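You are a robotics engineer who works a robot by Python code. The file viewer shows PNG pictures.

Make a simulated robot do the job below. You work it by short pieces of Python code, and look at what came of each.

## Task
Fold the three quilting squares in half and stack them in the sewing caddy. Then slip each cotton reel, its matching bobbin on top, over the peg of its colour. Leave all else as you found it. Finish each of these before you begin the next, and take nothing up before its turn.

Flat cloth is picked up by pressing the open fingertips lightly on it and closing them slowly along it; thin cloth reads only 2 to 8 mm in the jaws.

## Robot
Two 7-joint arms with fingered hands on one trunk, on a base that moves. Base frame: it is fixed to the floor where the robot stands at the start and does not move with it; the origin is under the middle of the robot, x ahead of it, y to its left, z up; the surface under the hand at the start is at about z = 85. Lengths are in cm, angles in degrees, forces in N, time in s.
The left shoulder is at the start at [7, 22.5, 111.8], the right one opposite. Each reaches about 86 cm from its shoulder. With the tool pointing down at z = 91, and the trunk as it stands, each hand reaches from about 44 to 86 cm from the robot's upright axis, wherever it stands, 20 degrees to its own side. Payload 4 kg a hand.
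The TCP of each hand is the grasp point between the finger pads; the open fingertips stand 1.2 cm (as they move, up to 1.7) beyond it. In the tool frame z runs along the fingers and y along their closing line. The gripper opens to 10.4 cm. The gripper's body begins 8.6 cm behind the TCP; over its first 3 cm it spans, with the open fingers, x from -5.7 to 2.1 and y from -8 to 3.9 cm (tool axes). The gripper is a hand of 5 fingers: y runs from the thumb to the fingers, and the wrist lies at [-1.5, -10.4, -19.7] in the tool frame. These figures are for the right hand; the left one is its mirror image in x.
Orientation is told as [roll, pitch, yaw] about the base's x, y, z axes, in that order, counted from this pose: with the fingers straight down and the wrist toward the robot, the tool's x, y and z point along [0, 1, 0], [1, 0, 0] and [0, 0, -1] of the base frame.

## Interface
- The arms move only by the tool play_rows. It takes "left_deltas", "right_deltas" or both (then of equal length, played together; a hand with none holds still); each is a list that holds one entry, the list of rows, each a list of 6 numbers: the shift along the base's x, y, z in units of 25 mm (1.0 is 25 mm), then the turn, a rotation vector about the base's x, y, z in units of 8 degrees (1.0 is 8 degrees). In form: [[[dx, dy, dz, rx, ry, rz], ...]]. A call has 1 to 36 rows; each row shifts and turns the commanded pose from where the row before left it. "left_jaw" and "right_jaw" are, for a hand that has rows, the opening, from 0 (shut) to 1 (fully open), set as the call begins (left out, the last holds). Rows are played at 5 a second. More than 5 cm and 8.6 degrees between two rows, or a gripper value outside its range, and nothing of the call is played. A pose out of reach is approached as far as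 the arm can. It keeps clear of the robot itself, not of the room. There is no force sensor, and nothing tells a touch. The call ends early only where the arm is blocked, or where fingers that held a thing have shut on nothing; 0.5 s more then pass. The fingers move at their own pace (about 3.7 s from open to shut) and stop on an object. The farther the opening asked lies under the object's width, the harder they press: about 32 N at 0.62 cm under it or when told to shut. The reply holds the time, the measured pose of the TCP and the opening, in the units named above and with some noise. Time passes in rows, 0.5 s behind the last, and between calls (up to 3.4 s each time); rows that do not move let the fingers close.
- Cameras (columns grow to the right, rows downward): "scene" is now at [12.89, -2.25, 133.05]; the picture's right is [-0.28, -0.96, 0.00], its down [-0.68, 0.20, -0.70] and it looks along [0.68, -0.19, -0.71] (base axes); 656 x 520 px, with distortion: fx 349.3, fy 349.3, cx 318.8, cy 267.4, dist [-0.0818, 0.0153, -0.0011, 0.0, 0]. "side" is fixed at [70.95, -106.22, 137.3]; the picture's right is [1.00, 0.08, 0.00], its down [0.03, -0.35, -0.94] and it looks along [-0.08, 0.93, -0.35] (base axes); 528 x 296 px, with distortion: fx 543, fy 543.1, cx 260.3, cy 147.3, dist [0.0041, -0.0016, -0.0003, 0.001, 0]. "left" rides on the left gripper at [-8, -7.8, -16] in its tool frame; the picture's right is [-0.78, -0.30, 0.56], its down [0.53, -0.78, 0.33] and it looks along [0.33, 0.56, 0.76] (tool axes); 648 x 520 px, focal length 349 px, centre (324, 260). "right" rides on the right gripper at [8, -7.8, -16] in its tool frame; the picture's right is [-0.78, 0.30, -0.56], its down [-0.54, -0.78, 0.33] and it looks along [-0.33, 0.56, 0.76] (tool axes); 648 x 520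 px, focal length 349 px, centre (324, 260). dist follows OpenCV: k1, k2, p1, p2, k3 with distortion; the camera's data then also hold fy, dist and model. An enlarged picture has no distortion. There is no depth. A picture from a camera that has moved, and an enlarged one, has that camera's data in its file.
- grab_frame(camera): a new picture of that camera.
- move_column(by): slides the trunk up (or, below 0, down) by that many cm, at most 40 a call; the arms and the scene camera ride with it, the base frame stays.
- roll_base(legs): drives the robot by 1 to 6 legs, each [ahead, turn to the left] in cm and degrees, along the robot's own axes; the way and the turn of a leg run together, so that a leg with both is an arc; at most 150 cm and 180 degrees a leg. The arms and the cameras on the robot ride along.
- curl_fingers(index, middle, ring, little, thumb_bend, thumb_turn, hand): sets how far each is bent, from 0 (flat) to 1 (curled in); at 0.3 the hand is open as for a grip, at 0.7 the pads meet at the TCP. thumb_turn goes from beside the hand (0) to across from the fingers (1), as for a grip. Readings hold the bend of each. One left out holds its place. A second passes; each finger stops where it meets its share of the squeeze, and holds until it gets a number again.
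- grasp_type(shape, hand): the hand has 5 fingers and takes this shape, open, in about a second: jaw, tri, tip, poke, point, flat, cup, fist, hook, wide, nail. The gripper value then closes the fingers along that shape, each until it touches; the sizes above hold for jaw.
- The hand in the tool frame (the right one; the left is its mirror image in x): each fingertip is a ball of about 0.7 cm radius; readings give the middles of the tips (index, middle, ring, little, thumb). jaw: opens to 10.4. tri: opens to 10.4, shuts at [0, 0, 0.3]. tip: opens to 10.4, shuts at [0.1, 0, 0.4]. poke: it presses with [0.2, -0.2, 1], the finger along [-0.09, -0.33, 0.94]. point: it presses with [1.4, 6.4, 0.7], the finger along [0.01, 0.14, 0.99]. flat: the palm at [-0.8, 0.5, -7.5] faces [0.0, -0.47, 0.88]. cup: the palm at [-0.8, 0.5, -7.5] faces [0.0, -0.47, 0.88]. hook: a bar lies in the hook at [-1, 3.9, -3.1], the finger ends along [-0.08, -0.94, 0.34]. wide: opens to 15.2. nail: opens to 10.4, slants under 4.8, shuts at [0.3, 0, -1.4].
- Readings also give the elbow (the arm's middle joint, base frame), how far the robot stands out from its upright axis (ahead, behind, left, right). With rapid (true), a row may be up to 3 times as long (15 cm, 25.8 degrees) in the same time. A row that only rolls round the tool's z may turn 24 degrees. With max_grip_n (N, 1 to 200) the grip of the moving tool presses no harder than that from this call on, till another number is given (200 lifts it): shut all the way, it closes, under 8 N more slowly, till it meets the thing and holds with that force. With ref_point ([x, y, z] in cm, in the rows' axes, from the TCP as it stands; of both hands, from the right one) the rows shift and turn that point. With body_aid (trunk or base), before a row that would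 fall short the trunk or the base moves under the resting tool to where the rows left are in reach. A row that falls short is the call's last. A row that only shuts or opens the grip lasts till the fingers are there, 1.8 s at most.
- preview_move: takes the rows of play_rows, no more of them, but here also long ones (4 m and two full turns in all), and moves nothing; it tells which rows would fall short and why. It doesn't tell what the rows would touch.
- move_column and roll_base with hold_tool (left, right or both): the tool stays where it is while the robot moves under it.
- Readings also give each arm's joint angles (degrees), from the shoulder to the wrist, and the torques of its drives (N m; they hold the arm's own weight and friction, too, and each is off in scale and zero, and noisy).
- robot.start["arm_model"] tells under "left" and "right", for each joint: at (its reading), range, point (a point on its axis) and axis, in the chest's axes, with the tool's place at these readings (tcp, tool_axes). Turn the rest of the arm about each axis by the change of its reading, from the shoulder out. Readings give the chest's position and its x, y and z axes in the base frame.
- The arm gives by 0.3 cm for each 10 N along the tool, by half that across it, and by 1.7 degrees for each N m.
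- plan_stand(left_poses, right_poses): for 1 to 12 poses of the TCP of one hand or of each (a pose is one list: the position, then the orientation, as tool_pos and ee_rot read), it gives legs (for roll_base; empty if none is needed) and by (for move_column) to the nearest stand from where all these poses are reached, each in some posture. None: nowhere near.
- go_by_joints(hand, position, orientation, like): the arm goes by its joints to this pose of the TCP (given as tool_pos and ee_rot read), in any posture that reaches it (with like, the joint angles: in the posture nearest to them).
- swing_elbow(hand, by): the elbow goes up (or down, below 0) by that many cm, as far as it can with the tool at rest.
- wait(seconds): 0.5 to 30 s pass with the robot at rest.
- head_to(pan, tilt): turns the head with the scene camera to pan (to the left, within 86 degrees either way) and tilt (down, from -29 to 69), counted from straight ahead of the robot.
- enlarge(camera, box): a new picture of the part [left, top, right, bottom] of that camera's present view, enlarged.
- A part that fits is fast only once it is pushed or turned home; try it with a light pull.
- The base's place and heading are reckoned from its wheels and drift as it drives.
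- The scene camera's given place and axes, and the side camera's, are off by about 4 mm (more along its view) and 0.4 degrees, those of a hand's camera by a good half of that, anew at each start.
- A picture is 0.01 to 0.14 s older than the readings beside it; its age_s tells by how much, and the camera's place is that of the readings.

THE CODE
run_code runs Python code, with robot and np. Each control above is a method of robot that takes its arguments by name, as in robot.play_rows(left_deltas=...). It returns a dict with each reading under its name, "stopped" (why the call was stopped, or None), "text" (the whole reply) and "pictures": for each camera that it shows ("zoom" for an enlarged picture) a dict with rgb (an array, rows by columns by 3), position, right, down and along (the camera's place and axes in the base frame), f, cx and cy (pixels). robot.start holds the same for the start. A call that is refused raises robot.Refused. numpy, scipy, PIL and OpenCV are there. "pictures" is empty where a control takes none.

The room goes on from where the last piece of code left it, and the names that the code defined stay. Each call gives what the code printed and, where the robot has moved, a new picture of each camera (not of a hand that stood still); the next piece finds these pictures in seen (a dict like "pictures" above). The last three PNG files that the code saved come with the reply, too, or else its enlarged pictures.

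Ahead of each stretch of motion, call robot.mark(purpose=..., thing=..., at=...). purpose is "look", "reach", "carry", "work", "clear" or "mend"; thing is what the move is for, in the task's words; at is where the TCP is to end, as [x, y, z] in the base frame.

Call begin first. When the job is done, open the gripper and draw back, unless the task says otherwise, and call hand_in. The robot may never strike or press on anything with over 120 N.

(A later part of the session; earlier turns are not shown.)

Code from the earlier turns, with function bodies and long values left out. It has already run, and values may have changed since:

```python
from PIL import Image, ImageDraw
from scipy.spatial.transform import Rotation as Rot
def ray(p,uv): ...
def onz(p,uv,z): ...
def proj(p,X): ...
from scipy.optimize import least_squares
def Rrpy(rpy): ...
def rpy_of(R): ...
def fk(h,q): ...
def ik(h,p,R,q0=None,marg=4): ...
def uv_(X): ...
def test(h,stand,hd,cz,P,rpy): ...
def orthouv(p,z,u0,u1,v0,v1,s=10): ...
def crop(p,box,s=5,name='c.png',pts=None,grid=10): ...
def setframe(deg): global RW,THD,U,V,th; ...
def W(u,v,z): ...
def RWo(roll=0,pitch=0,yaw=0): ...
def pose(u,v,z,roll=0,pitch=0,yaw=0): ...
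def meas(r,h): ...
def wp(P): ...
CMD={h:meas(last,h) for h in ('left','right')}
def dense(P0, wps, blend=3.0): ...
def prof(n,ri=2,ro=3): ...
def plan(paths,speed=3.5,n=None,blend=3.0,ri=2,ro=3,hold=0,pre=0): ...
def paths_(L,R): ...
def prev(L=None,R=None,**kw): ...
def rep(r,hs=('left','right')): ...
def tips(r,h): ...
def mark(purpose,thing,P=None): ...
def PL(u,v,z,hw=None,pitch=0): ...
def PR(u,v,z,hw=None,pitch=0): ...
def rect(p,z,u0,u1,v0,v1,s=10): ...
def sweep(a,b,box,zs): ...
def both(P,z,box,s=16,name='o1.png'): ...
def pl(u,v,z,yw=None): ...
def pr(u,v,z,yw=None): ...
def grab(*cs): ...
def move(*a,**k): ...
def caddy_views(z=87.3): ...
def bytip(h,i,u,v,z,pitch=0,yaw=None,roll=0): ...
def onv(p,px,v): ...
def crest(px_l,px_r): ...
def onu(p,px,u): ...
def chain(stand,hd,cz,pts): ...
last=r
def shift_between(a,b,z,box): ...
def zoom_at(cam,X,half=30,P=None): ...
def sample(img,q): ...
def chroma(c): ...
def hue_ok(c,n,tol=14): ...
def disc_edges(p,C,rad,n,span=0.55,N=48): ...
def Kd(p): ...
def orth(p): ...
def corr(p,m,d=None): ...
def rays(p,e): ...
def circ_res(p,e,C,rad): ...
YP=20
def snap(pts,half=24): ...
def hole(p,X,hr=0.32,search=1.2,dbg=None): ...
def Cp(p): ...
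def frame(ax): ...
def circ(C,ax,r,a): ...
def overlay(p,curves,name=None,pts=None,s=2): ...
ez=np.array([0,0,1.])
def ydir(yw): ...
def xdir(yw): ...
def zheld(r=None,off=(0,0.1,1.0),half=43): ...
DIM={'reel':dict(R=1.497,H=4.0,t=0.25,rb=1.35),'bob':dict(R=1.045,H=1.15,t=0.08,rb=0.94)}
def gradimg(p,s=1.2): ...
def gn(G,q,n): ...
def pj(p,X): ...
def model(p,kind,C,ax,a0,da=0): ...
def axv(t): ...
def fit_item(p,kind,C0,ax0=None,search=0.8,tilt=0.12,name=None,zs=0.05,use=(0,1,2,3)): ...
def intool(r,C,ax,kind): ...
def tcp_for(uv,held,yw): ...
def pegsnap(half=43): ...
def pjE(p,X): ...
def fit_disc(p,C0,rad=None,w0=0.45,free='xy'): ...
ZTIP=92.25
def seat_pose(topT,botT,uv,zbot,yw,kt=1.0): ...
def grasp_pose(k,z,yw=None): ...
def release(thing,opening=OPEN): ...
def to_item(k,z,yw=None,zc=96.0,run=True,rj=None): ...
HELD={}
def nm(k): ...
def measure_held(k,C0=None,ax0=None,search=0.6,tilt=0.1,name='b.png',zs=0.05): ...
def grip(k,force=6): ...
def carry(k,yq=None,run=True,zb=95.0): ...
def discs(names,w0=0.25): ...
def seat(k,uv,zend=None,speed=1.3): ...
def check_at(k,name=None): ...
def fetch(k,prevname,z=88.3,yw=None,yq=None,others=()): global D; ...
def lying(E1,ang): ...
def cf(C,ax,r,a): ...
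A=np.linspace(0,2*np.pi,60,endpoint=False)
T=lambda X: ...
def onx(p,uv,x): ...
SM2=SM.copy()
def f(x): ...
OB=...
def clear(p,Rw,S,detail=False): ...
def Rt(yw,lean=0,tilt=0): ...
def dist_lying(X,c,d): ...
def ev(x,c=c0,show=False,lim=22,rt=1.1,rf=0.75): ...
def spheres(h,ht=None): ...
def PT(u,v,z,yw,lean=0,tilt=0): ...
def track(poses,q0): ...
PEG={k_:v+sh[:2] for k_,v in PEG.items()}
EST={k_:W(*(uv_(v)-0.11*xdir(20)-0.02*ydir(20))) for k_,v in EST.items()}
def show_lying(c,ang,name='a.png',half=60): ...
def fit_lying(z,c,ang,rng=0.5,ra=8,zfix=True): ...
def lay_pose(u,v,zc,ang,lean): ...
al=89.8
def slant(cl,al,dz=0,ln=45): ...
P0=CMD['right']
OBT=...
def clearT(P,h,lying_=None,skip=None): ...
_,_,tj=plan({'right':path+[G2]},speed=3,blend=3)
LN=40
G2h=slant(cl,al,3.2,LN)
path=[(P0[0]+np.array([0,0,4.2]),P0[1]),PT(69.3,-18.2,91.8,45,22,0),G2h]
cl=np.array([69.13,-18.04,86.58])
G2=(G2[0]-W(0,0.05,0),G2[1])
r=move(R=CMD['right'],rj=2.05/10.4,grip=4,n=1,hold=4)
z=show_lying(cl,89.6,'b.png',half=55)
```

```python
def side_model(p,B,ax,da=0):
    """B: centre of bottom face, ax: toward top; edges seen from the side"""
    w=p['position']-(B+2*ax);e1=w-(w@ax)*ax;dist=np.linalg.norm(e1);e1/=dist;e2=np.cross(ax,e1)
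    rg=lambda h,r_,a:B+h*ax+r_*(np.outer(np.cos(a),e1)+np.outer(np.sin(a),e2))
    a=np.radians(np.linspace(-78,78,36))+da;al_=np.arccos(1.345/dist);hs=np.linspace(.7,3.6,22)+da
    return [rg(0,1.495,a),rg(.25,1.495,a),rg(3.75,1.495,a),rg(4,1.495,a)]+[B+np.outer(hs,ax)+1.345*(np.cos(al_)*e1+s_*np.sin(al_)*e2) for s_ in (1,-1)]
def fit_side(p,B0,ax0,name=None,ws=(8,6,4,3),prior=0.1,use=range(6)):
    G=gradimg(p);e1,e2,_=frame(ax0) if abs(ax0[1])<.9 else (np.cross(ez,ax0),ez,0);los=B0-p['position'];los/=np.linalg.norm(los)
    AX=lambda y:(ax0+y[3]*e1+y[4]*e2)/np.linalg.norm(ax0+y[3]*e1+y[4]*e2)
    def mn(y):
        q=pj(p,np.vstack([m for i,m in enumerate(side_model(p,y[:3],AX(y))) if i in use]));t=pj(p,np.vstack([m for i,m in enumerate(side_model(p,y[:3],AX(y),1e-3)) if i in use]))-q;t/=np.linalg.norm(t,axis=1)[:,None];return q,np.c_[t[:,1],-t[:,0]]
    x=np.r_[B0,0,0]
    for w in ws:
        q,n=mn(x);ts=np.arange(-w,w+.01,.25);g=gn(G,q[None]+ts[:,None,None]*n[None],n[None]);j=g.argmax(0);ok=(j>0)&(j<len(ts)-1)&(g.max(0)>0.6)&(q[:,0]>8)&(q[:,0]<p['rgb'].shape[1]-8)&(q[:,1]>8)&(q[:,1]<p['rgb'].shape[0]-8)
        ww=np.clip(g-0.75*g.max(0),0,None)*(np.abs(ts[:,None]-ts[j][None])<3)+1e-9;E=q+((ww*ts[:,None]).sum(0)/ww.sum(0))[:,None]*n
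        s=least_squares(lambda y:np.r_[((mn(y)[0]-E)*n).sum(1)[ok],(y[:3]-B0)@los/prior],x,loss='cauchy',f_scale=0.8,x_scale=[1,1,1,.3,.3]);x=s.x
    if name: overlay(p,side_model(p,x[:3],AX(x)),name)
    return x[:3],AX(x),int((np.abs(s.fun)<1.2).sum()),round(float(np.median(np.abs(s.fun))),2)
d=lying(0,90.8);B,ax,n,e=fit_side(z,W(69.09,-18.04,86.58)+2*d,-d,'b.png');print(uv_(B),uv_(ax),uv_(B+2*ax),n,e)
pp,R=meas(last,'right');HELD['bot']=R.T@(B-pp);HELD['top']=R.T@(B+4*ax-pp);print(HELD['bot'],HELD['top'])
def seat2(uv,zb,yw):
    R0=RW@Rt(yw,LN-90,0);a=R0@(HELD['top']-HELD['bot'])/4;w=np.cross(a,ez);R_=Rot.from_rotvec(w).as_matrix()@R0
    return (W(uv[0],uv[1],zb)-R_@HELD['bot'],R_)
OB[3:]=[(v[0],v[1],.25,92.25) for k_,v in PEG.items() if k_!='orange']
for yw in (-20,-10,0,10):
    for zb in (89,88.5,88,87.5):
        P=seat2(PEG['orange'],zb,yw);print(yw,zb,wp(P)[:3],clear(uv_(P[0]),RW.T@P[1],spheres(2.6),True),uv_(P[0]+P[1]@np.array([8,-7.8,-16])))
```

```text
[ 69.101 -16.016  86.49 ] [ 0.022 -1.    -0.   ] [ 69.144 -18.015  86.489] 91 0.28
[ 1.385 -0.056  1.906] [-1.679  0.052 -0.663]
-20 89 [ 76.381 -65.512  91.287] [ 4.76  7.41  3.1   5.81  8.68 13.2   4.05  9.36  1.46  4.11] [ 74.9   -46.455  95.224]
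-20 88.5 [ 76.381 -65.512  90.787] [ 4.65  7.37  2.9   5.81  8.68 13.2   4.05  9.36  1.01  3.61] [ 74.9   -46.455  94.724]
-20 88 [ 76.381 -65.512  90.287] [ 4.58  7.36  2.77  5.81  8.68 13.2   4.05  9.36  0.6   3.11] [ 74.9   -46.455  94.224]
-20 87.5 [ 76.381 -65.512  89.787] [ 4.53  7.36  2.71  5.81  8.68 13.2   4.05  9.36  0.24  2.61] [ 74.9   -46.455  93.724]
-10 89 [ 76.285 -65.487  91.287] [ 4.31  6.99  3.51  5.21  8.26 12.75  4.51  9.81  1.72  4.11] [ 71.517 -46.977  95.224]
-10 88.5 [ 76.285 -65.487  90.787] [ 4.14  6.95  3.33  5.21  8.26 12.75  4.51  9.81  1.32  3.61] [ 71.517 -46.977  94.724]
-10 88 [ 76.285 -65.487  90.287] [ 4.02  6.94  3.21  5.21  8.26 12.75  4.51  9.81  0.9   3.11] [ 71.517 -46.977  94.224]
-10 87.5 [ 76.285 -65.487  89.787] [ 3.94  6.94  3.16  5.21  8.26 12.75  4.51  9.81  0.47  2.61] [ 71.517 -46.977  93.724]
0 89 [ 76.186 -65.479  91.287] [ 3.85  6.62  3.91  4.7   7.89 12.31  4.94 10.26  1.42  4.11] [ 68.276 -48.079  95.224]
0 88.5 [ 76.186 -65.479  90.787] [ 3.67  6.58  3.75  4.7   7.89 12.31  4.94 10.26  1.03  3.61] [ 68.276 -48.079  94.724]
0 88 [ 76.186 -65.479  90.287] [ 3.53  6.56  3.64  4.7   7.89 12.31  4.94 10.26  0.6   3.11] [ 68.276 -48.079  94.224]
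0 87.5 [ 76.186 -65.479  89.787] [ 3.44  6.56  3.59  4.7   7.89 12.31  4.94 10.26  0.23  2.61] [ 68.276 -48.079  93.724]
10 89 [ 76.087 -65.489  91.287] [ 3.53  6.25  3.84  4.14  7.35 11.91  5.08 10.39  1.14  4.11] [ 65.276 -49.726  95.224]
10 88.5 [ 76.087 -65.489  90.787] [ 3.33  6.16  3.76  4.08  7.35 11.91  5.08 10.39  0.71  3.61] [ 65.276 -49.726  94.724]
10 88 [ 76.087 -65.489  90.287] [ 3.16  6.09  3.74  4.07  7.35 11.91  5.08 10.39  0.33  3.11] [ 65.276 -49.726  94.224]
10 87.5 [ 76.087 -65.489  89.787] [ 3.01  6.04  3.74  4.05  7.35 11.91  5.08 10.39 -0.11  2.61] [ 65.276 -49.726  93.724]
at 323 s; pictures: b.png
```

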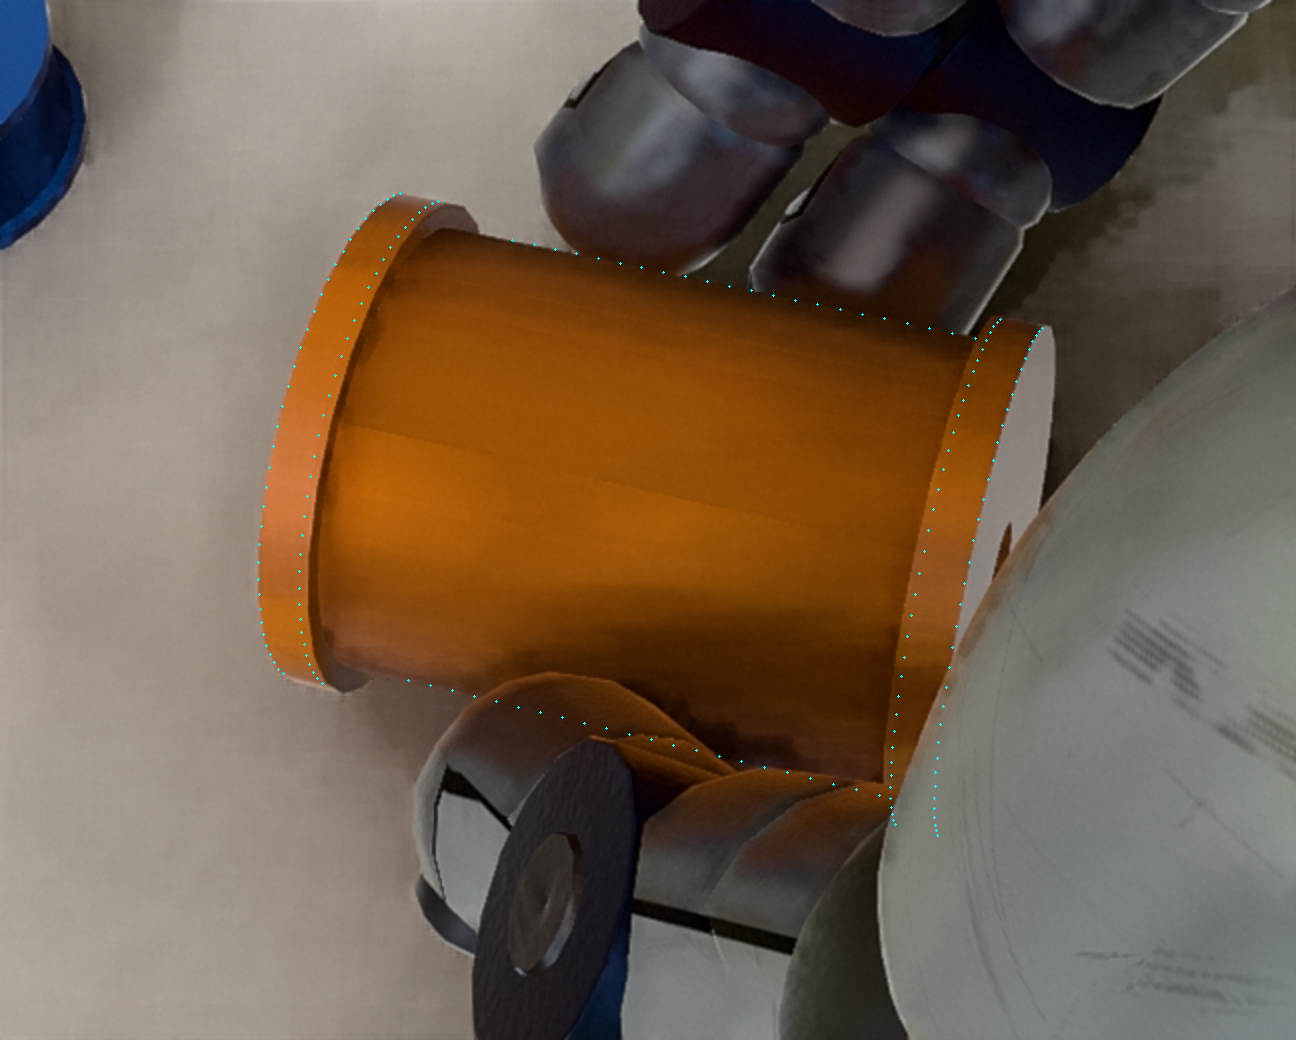

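```python
DIM['reel']['t']=0.3
def side_model(p,B,ax,da=0):
    w=p['position']-(B+2*ax);e1=w-(w@ax)*ax;dist=np.linalg.norm(e1);e1/=dist;e2=np.cross(ax,e1)
    rg=lambda h,r_,a:B+h*ax+r_*(np.outer(np.cos(a),e1)+np.outer(np.sin(a),e2))
    a=np.radians(np.linspace(-78,78,36))+da;al_=np.arccos(1.345/dist);hs=np.linspace(.7,3.6,22)+da
    return [rg(0,1.495,a),rg(.3,1.495,a),rg(3.7,1.495,a),rg(4,1.495,a)]+[B+np.outer(hs,ax)+1.345*(np.cos(al_)*e1+s_*np.sin(al_)*e2) for s_ in (1,-1)]
B,ax,n,e=fit_side(z,B,ax);print(uv_(B),uv_(ax),uv_(B+2*ax),n,e)
HELD['bot']=R.T@(B-pp);HELD['top']=R.T@(B+4*ax-pp);HB0=dict(HELD)
P0=CMD['right'];Hh=seat2(PEG['orange'],ZTIP+1.0,-12)
path=[(P0[0]+np.array([0,0,8]),P0[1]),PT(72.5,-42,98.2,-6,-8,0),seat2(PEG['orange'],96,-12),Hh]
kw=dict(speed=3.2,blend=4,ri=4,ro=6)
_,_,tj=plan({'right':path},**kw);print(track(tj['right'],last['right_joint angles'])[::3]);print([float(clearT(P,2.0)[1]) for P in tj['right'][:10]])
t=prev(R=path,**kw)['text']
if 'every row is in reach' in t:
    mark('mend','orange cotton reel',seat2(PEG['orange'],87.7,-12))
    r=move(R=path,**kw);print(r['right_fingertips'])
    pp,R=meas(last,'right');z=Cp(zoom_at('right',pp+R@(HELD['bot']*.75+HELD['top']*.25),55))
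    B,ax,n,e=fit_side(z,pp+R@HELD['bot'],R@(HELD['top']-HELD['bot'])/4,'b.png');print(uv_(B),np.degrees(uv_(ax)[:2]),n,e,R.T@(B-pp),HELD['bot'],PEG['orange'])
```

```text
[ 69.097 -16.018  86.489] [ 0.023 -1.     0.001] [ 69.144 -18.018  86.491] 156 0.2
[[  83.   73. -111.   99.   21.  -38.  141.    0.]
 [  88.   75. -110.  102.   28.  -40.  133.    0.]
 [  97.   82. -108.  106.   46.  -53.  110.    0.]
 [ 102.   87. -106.  107.   54.  -71.   91.    0.]
 [ 104.   90. -104.  105.   53.  -86.   76.    0.]
 [ 104.   93. -104.  102.   48.  -96.   63.    0.]
 [ 101.   96. -105.   97.   39. -100.   52.    0.]
 [  98.   97. -107.   92.   32. -100.   45.    0.]
 [  96.   97. -110.   91.   32.  -97.   49.    0.]]
[3.31, 3.75, 4.46, 5.62, 7.23, 8.19, 7.57, 7.26, 5.82, 5.58]
24 rows: every row is in reach
right fingertips at the last pose, as now bent (base frame): [[88.9, -50.4, 94.8], [88.8, -51.4, 96.1], [86.2, -47.4, 101.5], [86.0, -47.8, 102.6], [84.8, -50.7, 95.4]]
t 328.3 stopped None
  right at [ 76.329 -65.393  95.54  -49.8    -1.9   -12.   ] err [0.025 0.099 0.005] w 2.35 q [  96.   97. -110.   91.   32.  -97.   49.]
[[0.91, 1.93, 0.42], [-0.81, 1.86, 0.39], [-2.53, -0.59, -6.09], [-3.61, -0.7, -6.63], [0.04, -1.98, 0.29]]
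[ 76.189 -65.815  93.126] [-1.186 -1.606] 150 0.26 [ 1.556 -0.129  1.893] [ 1.383 -0.06   1.905] [ 76.191 -66.05 ]
at 328 s; pictures: scene, right, side, b.png
```

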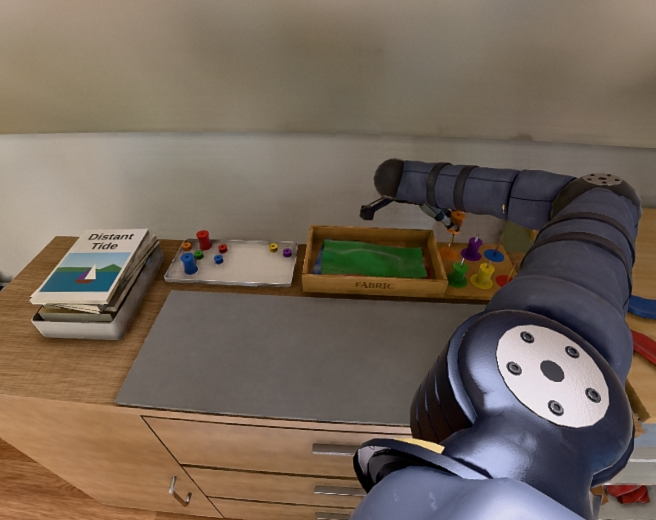

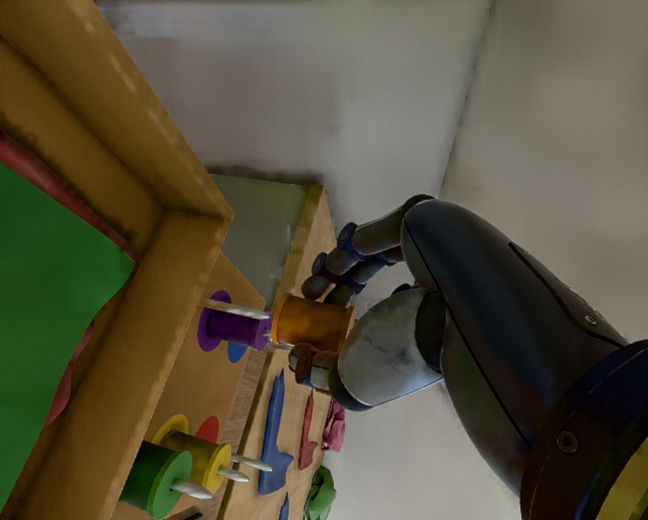

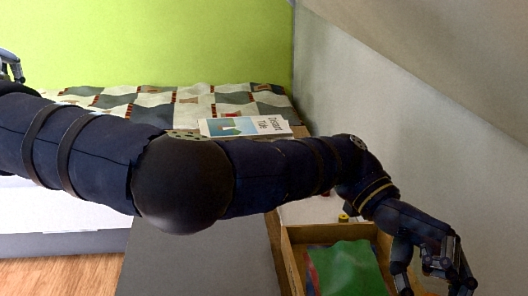

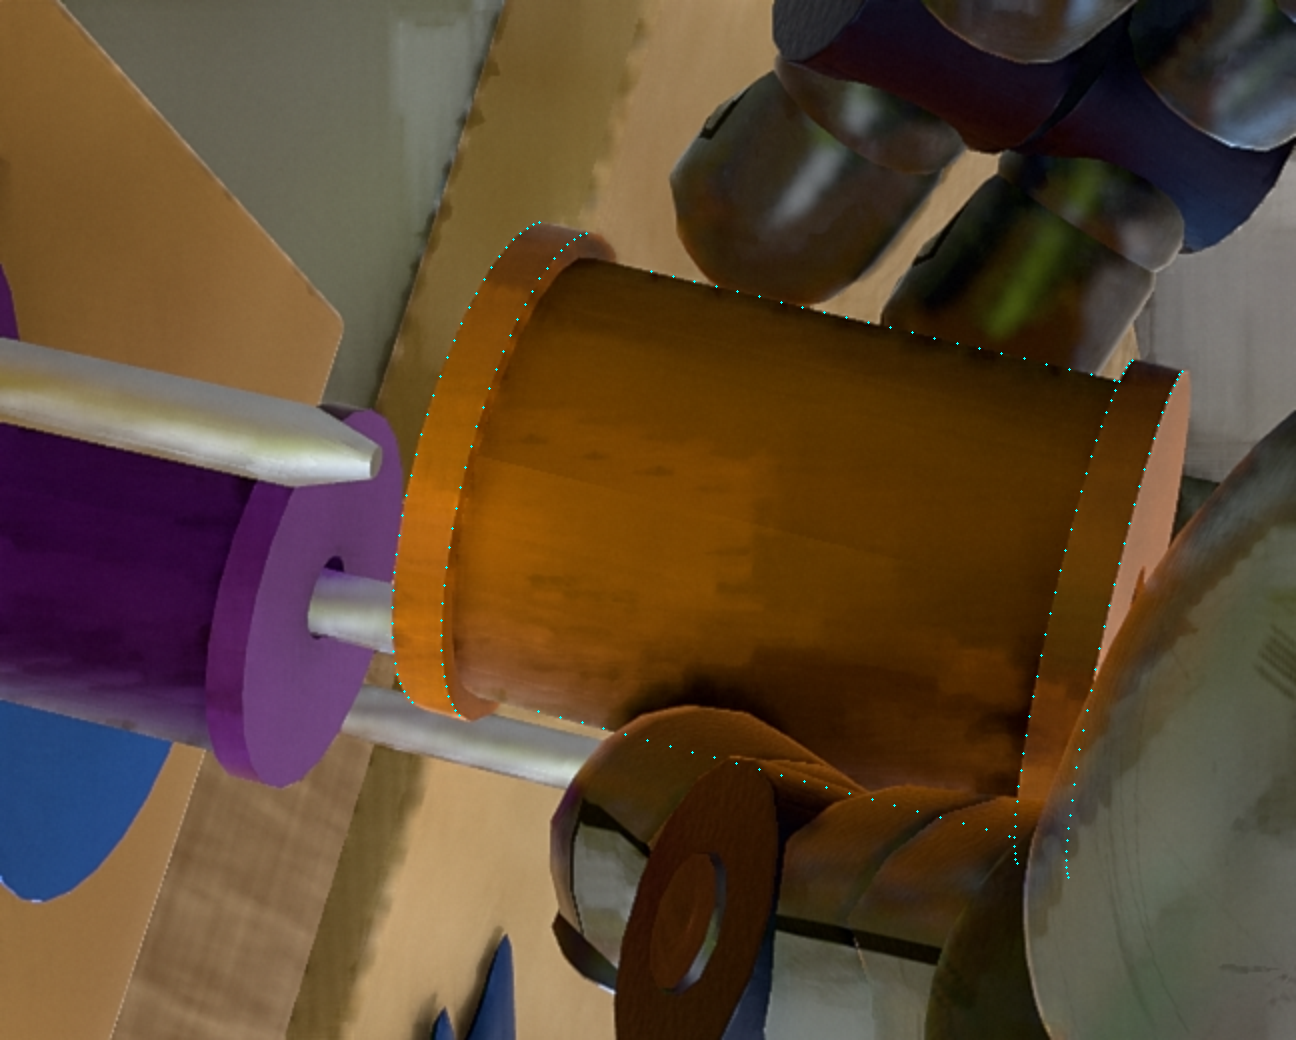

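```python
ZT={k_:Cp(zoom_at('right',W(*PEG[k_],91.8),43)) for k_ in ('green','yellow','orange','red')}
im=Image.new('RGB',(1200,960));TP={}
for i,(k_,p) in enumerate(ZT.items()):
    c=proj(p,W(*PEG[k_],ZTIP));TP[k_]=c;im.paste(crop(p,[int(c[0])-50,int(c[1])-40,int(c[0])+50,int(c[1])+40],6,None,pts=[c]),((i%2)*600,(i//2)*480))
im.save('c.png');print(TP)
zs3=zoom_at('scene',W(*PEG['orange'],92.5),43);zs3c=corr(zs3,SM2)
c=proj(zs3c,W(*PEG['orange'],ZTIP));bx=[int(c[0])-60,int(c[1])-70,int(c[0])+70,int(c[1])+40]
crop(zs3c,bx,9,'a.png',pts=np.vstack([c,proj(zs3c,circ(B,ax,1.5,A[::2])),proj(zs3c,circ(B+4*ax,ax,1.5,A[::2]))]))
```

```text
{'green': array([393.341, 370.284]), 'yellow': array([380.594, 271.149]), 'orange': array([382.175, 257.319]), 'red': array([372.634, 256.136])}
at 328 s; pictures: c.png, a.png
```

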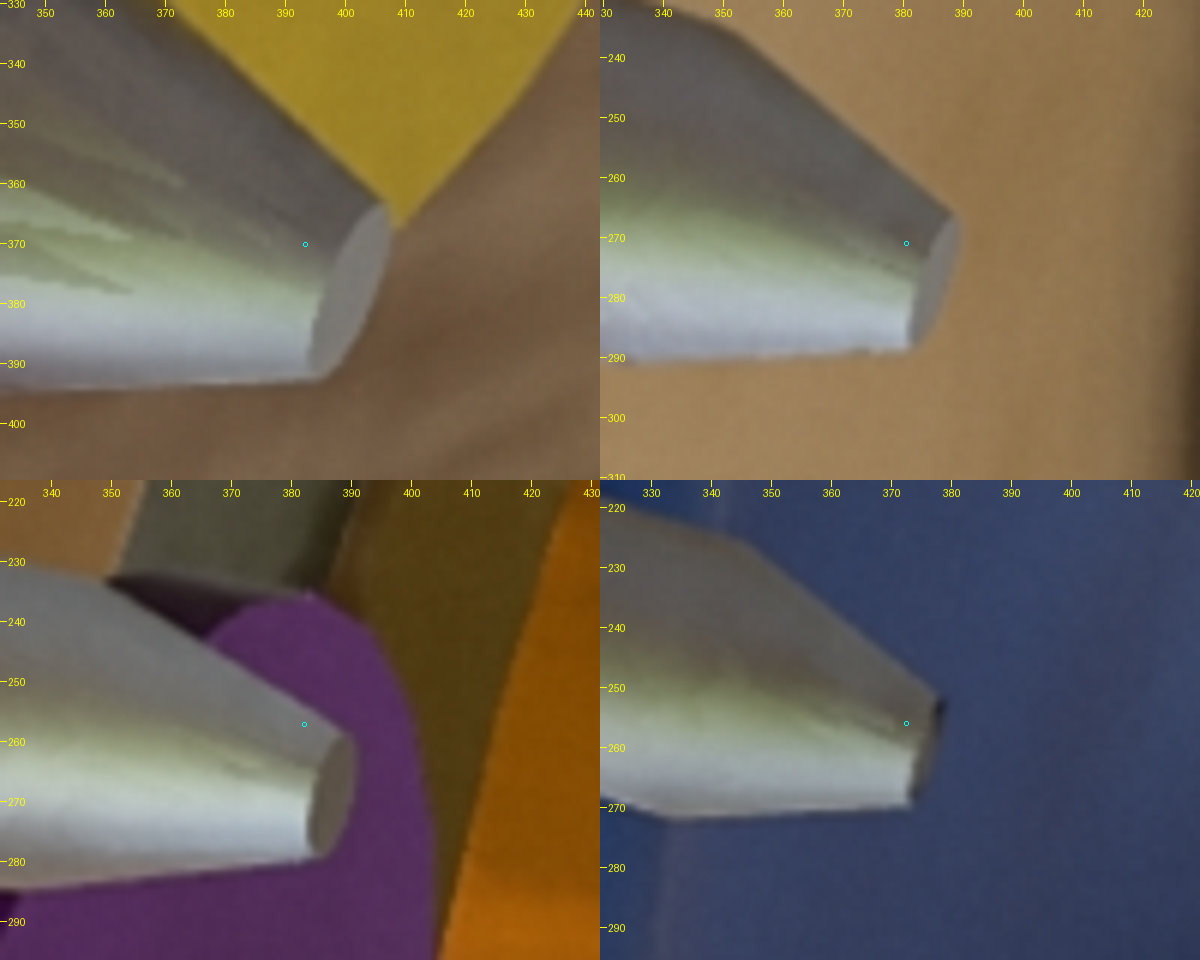

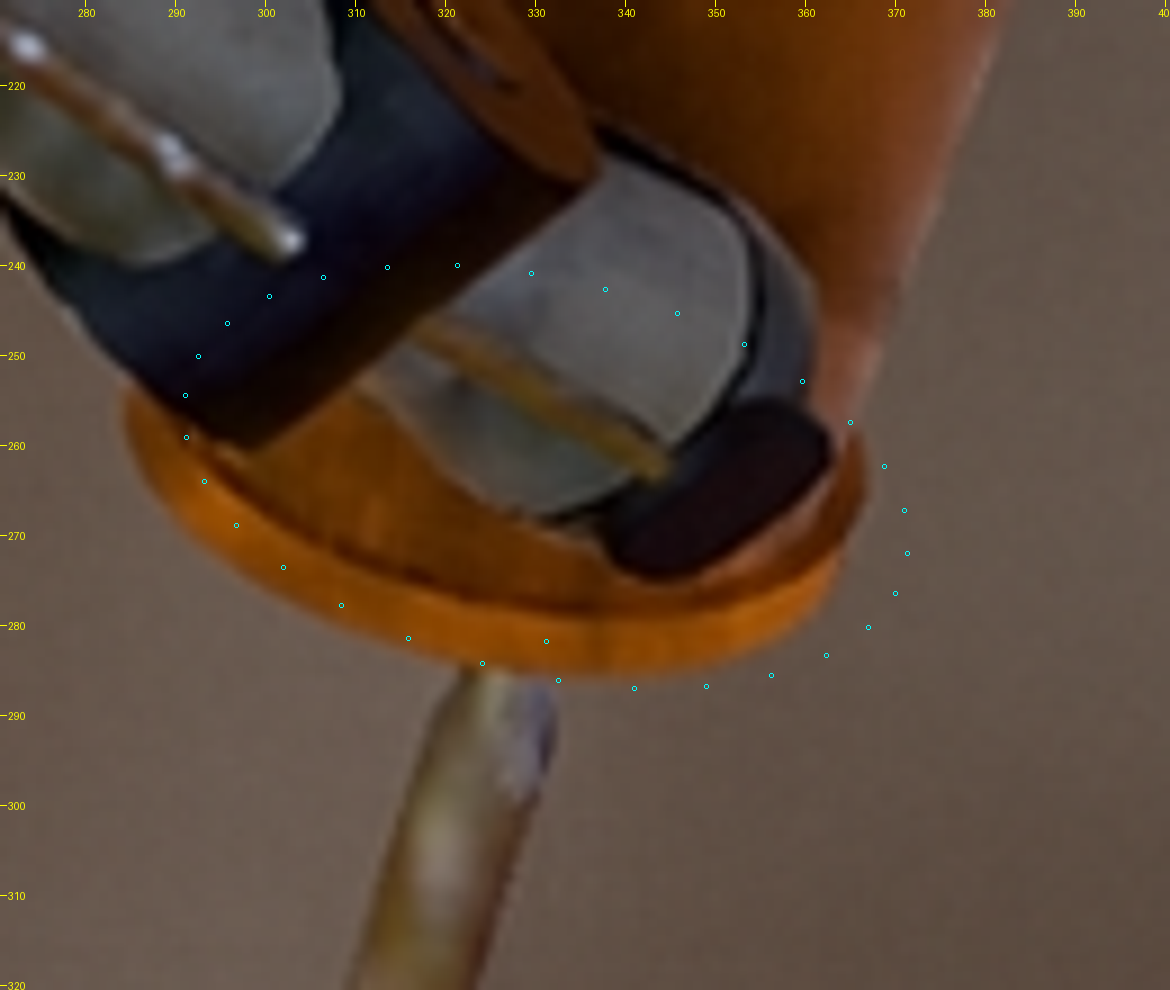

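```python
obs={'green':(400.5,377.6),'yellow':(385,277.3),'orange':(386.6,269),'red':(376.3,260.5)}
s=least_squares(lambda x:np.concatenate([proj(ZT[k_],W(*(np.r_[PEG[k_],ZTIP]+x)))-np.array(o) for k_,o in obs.items()]),[0,0,0]);print('shift',s.x,s.fun.round(1));shp=s.x
tipO=W(*(np.r_[PEG['orange'],ZTIP]+shp));o,v=ray(ZT['orange'],obs['orange']);tipO=o+v*((tipO-o)@v);print('tip',uv_(tipO),'bore - tip',uv_(B-tipO))
# head camera: pixel shifts of the peg and of the reel against the model
G=gradimg(zs3c,0.8)
def edge_shift(q,n,w=10):
    S=np.arange(-w,w,.25);o=np.stack(np.meshgrid(S,S),-1).reshape(-1,2);sc=np.sqrt(gn(G,q[None]+o[:,None],n[None])).mean(1);return o[np.argmax(sc)],sc.max()
M0=side_model(zs3c,B,ax);M1=side_model(zs3c,B,ax,1e-3);q=pj(zs3c,np.vstack(M0[:2]));t=pj(zs3c,np.vstack(M1[:2]))-q;t/=np.linalg.norm(t,axis=1)[:,None]
sr,_=edge_shift(q,np.c_[t[:,1],-t[:,0]]);print('reel px shift',sr)
w=tipO-zs3c['position'];sd=np.cross(w,ez);sd/=np.linalg.norm(sd);hs=np.linspace(-3.2,-.7,20)
q=pj(zs3c,np.vstack([tipO+np.outer(hs,ez)+s_*.25*sd for s_ in (1,-1)]));t=pj(zs3c,tipO+ez*0)-pj(zs3c,tipO-ez);t/=np.linalg.norm(t);nrm=np.array([-t[1],t[0]])
S=np.arange(-10,10,.1);sc=np.sqrt(gn(G,q[None]+S[:,None,None]*nrm,np.tile(nrm,(len(q),1))[None])).mean(1);sp=S[np.argmax(sc)]
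pxcm=(pj(zs3c,tipO+sd)-pj(zs3c,tipO))@nrm;print('peg shift',sp,'reel shift',sr@nrm,'px/cm',pxcm,'side dir',uv_(sd),'extra bore offset along it',(sr@nrm-sp)/pxcm)
```

```text
shift [-0.069 -0.152  0.023] [ 0.2 -0.2  0.2 -0.2 -0.1 -0.2 -0.5  0.7]
tip [ 76.121 -66.203  92.274] bore - tip [0.068 0.388 0.852]
reel px shift [-7.25 -1.25]
peg shift -6.900000000000011 reel shift -7.281880860798 px/cm 27.416271998098654 side dir [-0.381 -0.924  0.   ] extra bore offset along it -0.013928985706899644
at 328 s; pictures: none, as the robot has not moved
```

```python
pp,R=meas(last,'right');HELD['bot']=R.T@(B-pp);HELD['top']=R.T@(B+4*ax-pp);uvO=uv_(tipO)[:2];e=(pp-CMD['right'][0])*np.array([.5,.5,0])
P1=seat2(uvO,ZTIP+0.55,-12);P2=seat2(uvO,87.75,-12);print(clear(uv_(P2[0])+np.array([0,.15,0]),RW.T@P2[1],spheres(2.7),True))
r=move(R=[(P1[0]-e,P1[1]),(P2[0]-e,P2[1])],speed=0.9,ri=3,ro=2,blend=0.1);print(r['right_fingertips'])
pp,R=meas(last,'right');z=Cp(zoom_at('right',pp+R@(HELD['bot']*.3+HELD['top']*.7),60))
B2,ax2,n,e=fit_side(z,pp+R@HELD['bot'],R@(HELD['top']-HELD['bot'])/4,'b.png');print(uv_(B2),np.degrees(uv_(ax2)[:2]),n,e,R.T@(B2-pp),HELD['bot'])
Image.fromarray(zoom_at('scene',W(74,-68,90),43)['rgb']).save('z.png')
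```

```text
[ 4.03  6.91  3.08  5.25  8.24 12.74  4.4   9.66  0.72  2.94]
t 330.7 stopped None
  right at [ 76.313 -65.756  90.16  -51.5    -1.2   -12.   ] err [0.015 0.007 0.012] w 2.35 q [  90.   92. -115.   87.   35.  -92.   56.]
[[0.91, 1.93, 0.42], [-0.81, 1.86, 0.39], [-2.53, -0.59, -6.09], [-3.61, -0.7, -6.63], [0.04, -1.98, 0.29]]
[ 76.174 -66.344  87.767] [-0.284 -0.137] 78 0.21 [ 1.496 -0.065  1.962] [ 1.556 -0.129  1.893]
at 331 s; pictures: scene, right, side, b.png, z.png
```

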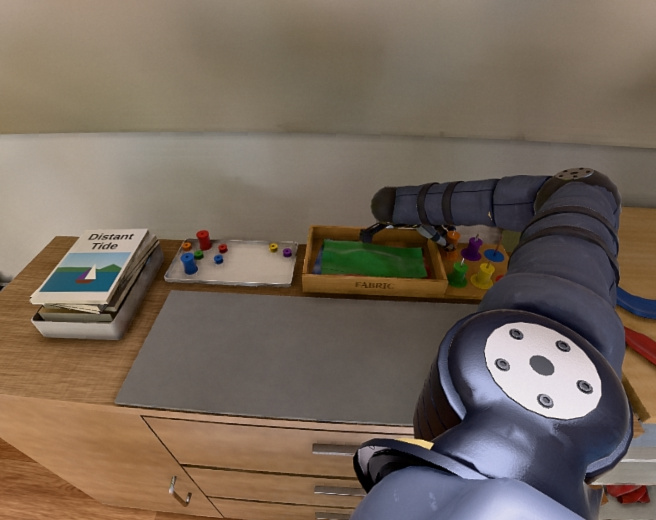

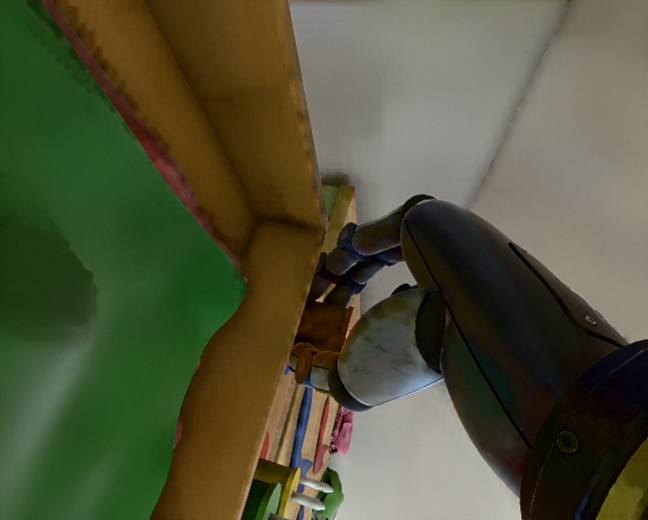

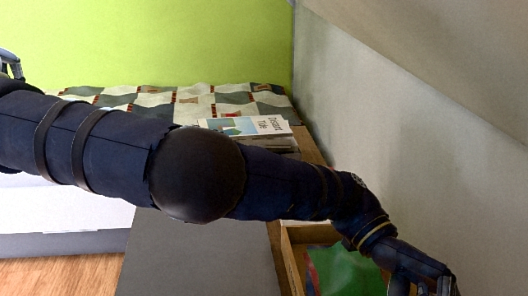

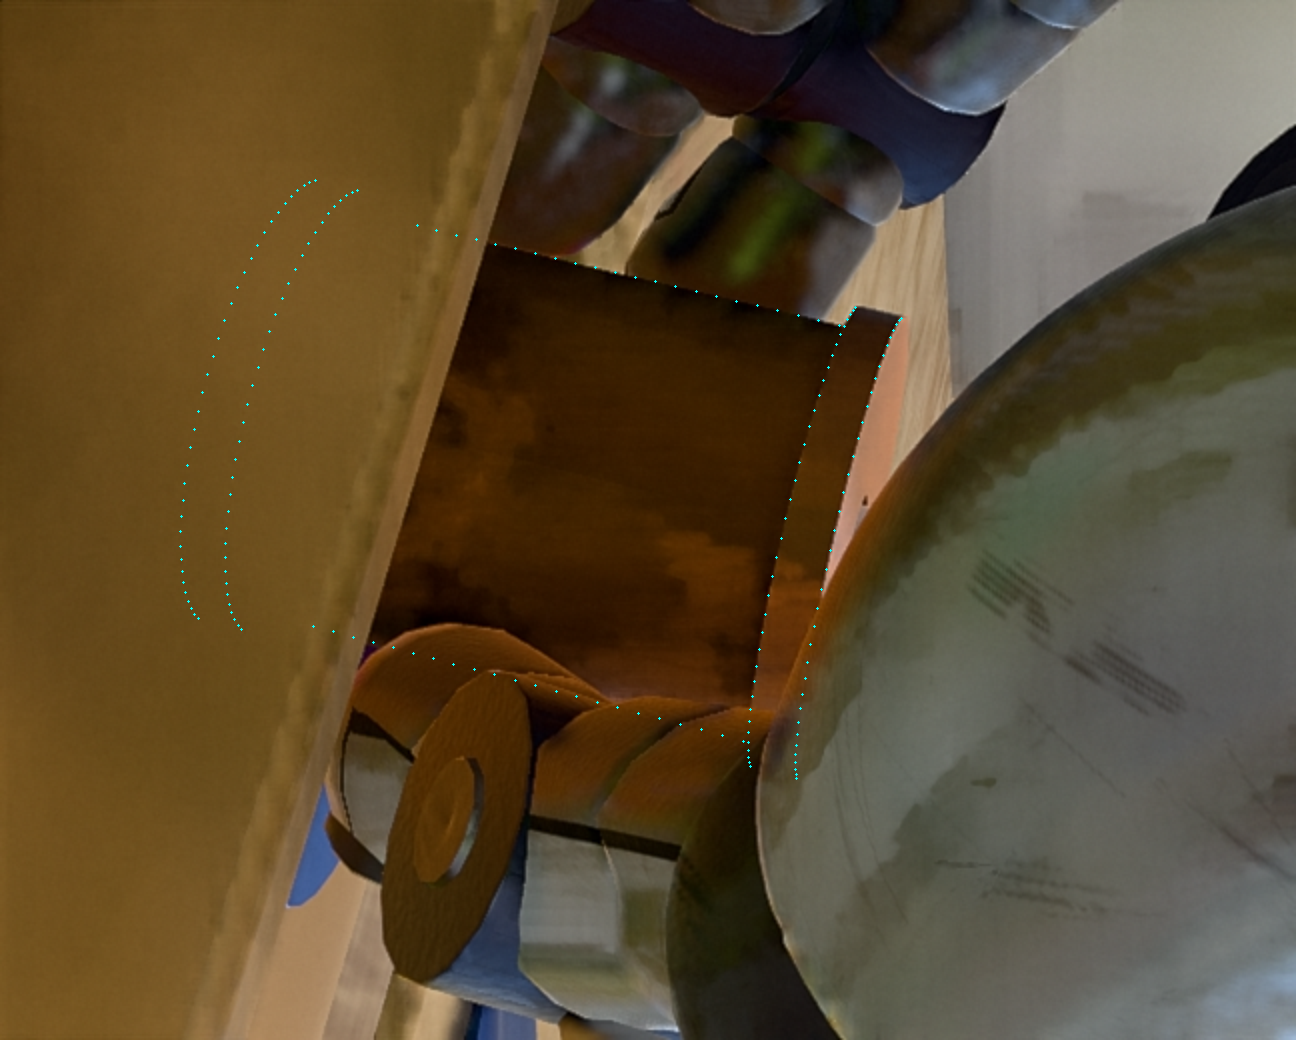

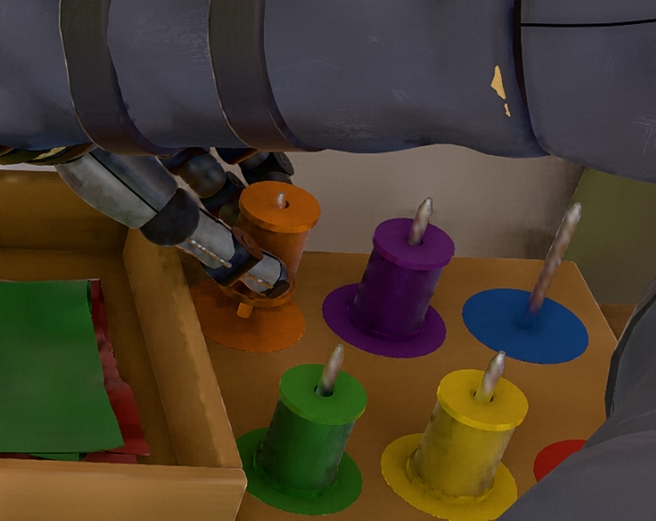

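```python
release('orange cotton reel')
zs4=zoom_at('scene',W(74,-68,90),43);Image.fromarray(zs4['rgb']).save('z.png')
def grasp_pose(k,z,yw=None):
    yw=YP if yw is None else yw;g=uv_(EST[k])-0.05*ydir(yw)-0.05*xdir(yw);return pr(g[0],g[1],z,yw)
k=('reel','blue');G=grasp_pose(k,88.3);g=wp(G);P0=CMD['right']
path=[(P0[0]+np.array([0,0,6.5]),P0[1]),PT(73.5,-46,97.5,-2,-25,0),pr(g[0],g[1],97,YP),G];kw=dict(blend=4,speed=3.8,ri=3,ro=6)
_,_,tj=plan({'right':path},**kw);print([float(round(clear(uv_(P[0]),RW.T@P[1],spheres(3.15)),2)) for P in tj['right'][:8]]);print(track(tj['right'],last['right_joint angles'])[::4])
prev(R=path,**kw)
```

```text
t 332.5 stopped None
  right at [ 76.304 -65.755  90.19  -51.5    -1.3   -12.   ] err [0.005 0.009 0.042] w 4.7 q [  90.   93. -115.   87.   35.  -92.   56.]
[0.78, 1.56, 3.16, 5.12, 5.32, 6.26, 8.63, 10.17]
[[  90.   92. -115.   86.   35.  -92.   57.    0.]
 [  97.   95. -106.   94.   35.  -99.   48.    0.]
 [ 100.   88. -103.  101.   46.  -96.   61.    0.]
 [  99.   73. -101.   98.   53.  -91.   69.    0.]
 [  95.   57.  -98.   86.   57.  -81.   73.    0.]
 [  90.   43.  -97.   72.   56.  -69.   73.    0.]
 [  85.   42.  -98.   69.   54.  -64.   76.    0.]]
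24 rows: every row is in reach
right fingertips at the last pose, as now bent (base frame): [[69.9, 8.3, 87.9], [70.7, 6.8, 87.9], [68.3, 3.4, 93.9], [68.8, 2.4, 94.5], [64.9, 4.3, 88.0]]
at 333 s; pictures: scene, right, side, z.png
```

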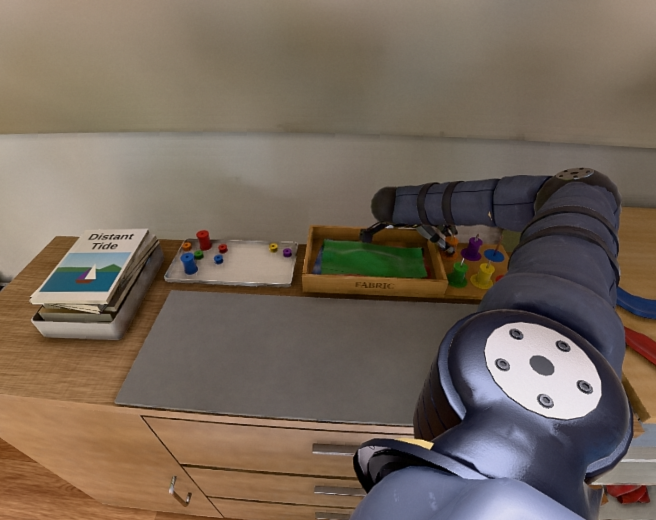

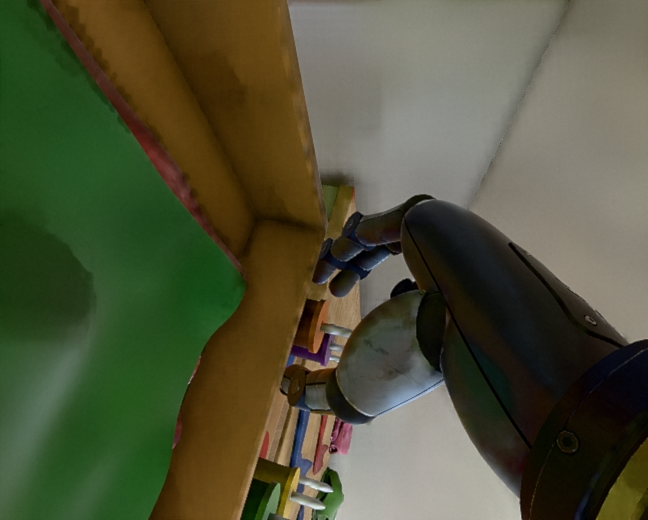

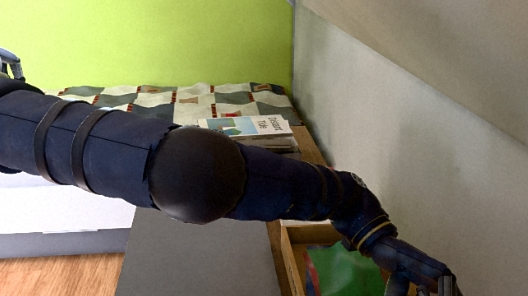

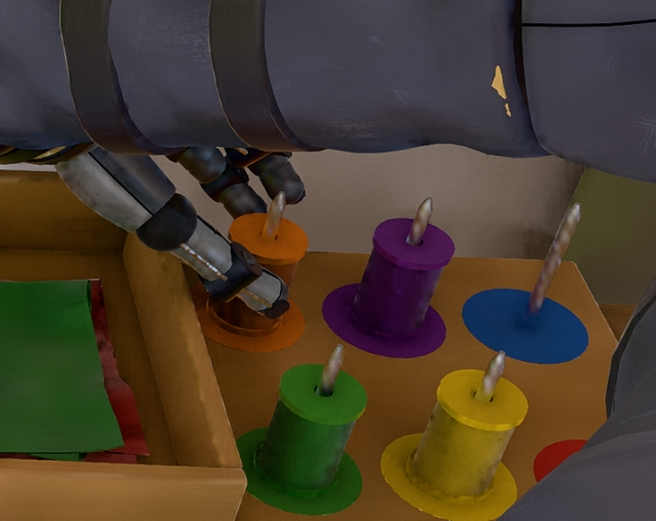

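```python
mark('reach','blue cotton reel',G)
r=move(R=path,**kw);print(r['right_fingertips']);print(check_at(k,'a.png'))
def resurvey(keys):
    for k_ in keys:
        P=grab('right');c=proj(P['right'],EST[k_])
        if not(25<c[0]<620 and 25<c[1]<495): continue
        z_=Cp(zoom_at('right',EST[k_],43,P));px,rr,e,sc=hole(z_,EST[k_],hr=.334,search=.7);X=onz(z_,px,89.08 if k_[0]=='reel' else 86.25);print(k_,uv_(X),'d',uv_(X-EST[k_]),round(rr,3),round(sc,2))
resurvey([('reel','red'),('bob','orange'),('bob','green'),('bob','red'),('bob','blue')])
```

```text
t 337.7 stopped None
  right at [67.581 -6.364 88.31   0.1    0.1   19.9  ] err [-0.039  0.076  0.01 ] w 4.7 q [  87.   41. -102.   69.   56.  -63.   77.]
[[0.86, 3.07, 0.35], [-0.79, 3.05, 0.34], [-2.48, -0.69, -5.6], [-3.65, -0.84, -6.18], [-0.04, -3.26, 0.29]]
 before grip [67.661 -6.358 89.066] moved [ 0.011  0.018 -0.079] 180 0.28 tool [-0.02   0.076 -0.756]
True
('reel', 'red') [76.361 -7.632 89.08 ] d [-0.119 -0.566  0.011] 0.378 -0.1
('bob', 'orange') [75.348 -2.69  86.25 ] d [ 0.005 -0.002 -0.051] 0.333 0.35
('bob', 'green') [71.996 -7.301 86.25 ] d [-0.44  -0.574 -0.043] 0.365 -0.32
('bob', 'red') [ 73.866 -11.671  86.25 ] d [-1.272  0.234 -0.046] 0.333 -0.07
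('bob', 'blue') [ 70.978 -11.577  86.25 ] d [-0.127  0.406 -0.062] 0.255 -0.04
at 338 s; pictures: scene, right, side, a.png
```

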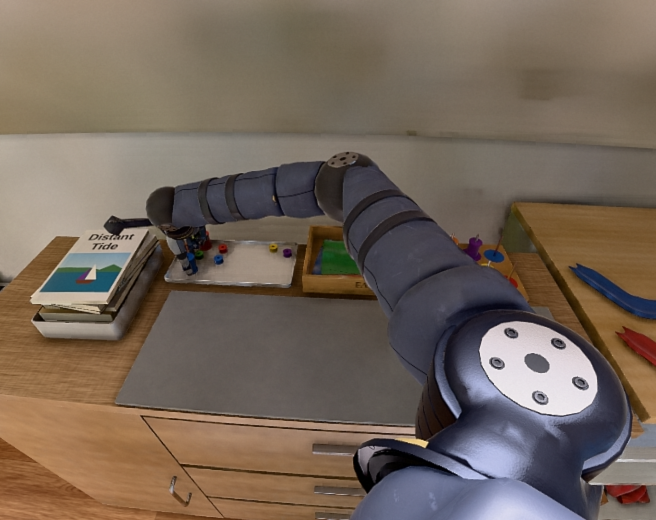

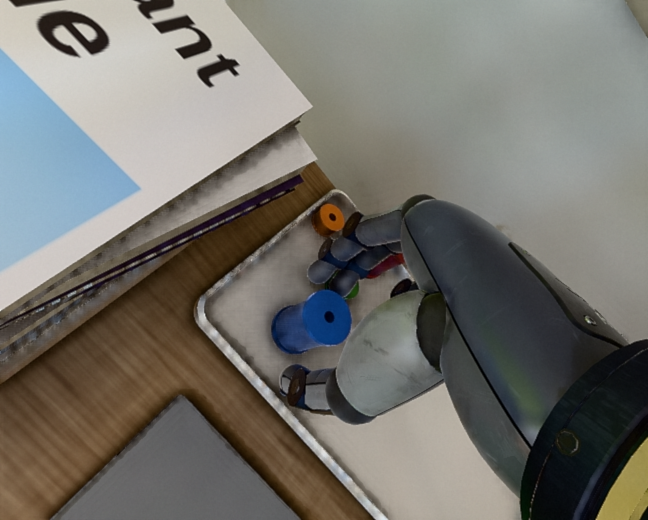

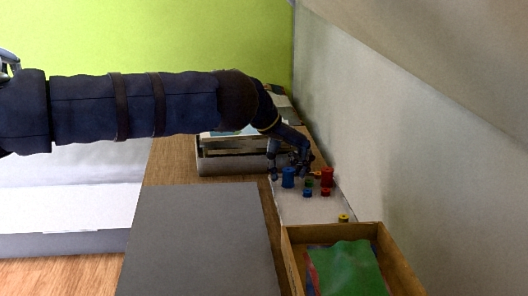

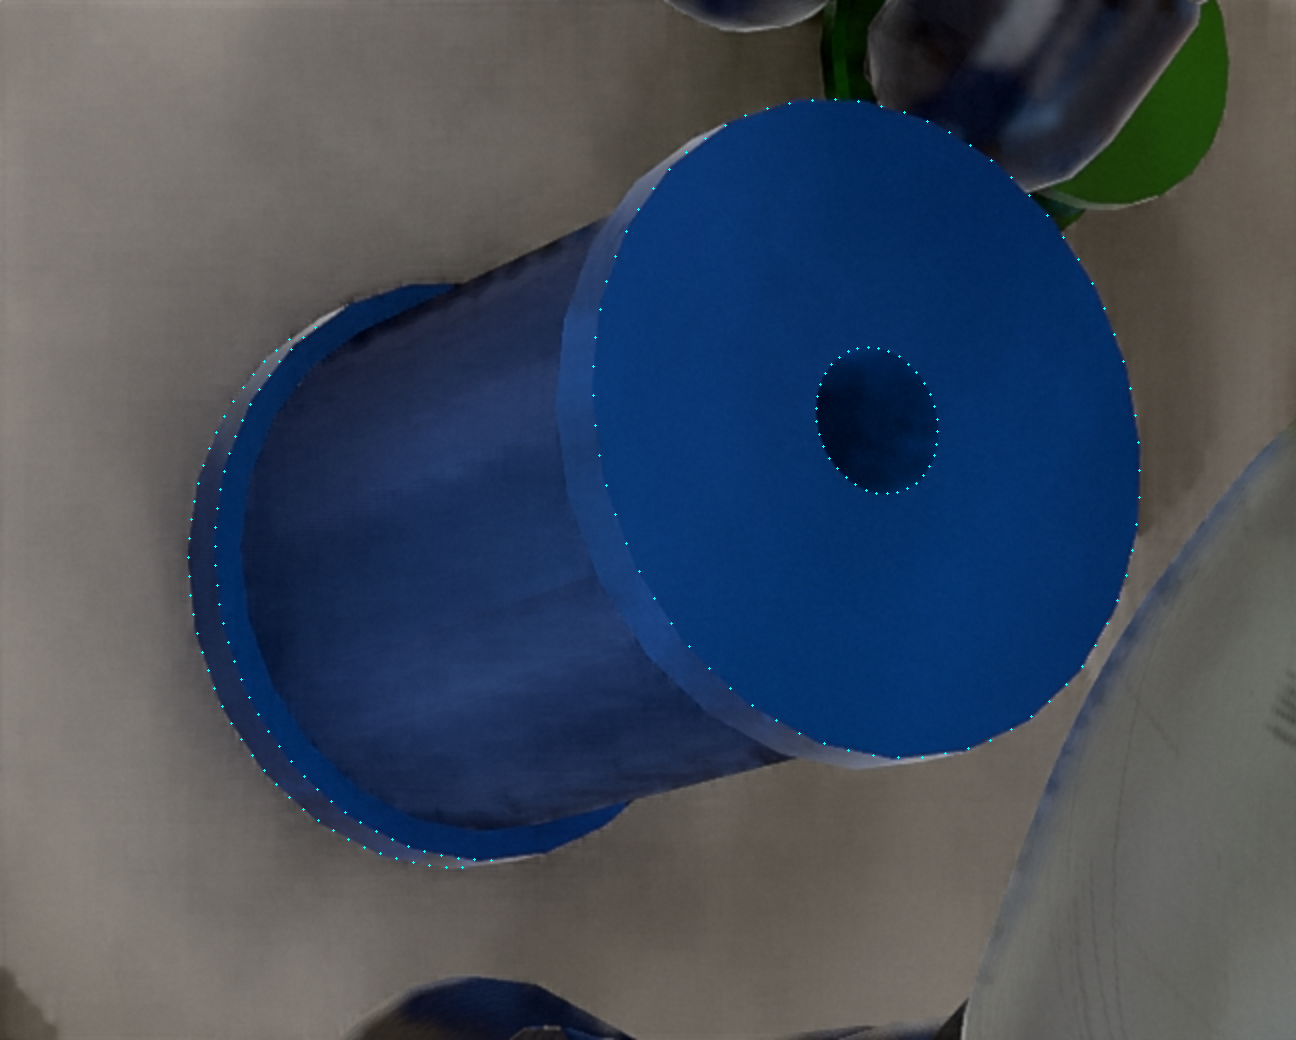

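```python
def grip(k,force=4,w=None,xt=0.03):
    w=w or (1.9 if k[0]=='reel' else 1.25);pp,R=meas(last,'right');t=R.T@(EST[k]-pp);dx=t[0]-xt
    P=CMD['right'] if abs(dx)<0.1 else (CMD['right'][0]+R[:,0]*dx*0.8,CMD['right'][1])
    r=move(R=P,rj=w/10.4,grip=force,n=1,hold=4);print(r['right_fingertips']);return measure_held(k,EST[k],name='a.png')
C,ax,n=grip(k)
print(carry(k,-15,run=False)['text'][:30])
```

```text
t 339.5 stopped None
  right at [67.588 -6.386 88.31   0.     0.1   19.9  ] err [-0.033  0.054  0.01 ] w 2.08 q [  87.   41. -102.   69.   56.  -63.   77.]
[[0.86, 1.72, 0.43], [-0.97, 1.66, 0.41], [-2.47, -0.56, -6.24], [-3.59, -0.59, -6.84], [0.01, -2.08, 0.29]]
 held blue cotton reel top [67.487 -6.411 89.098] bottom [67.513 -6.446 85.098] tilt [-0.37  0.51] inl 167 0.3 tool [ 0.011 -0.105 -0.788] [-0.031 -0.085  3.212]
27 rows: every row is in reach
right fingertips at the last pose, as now bent (base frame): [[90.7, -61.5, 96.0], [90.5, -63.3, 96.0], [88.1, -64.8, 102.6], [88.1, -65.9, 103.2], [86.8, -62.1, 96.1]]
every row is in reach
right fi
at 340 s; pictures: scene, right, side, a.png
```

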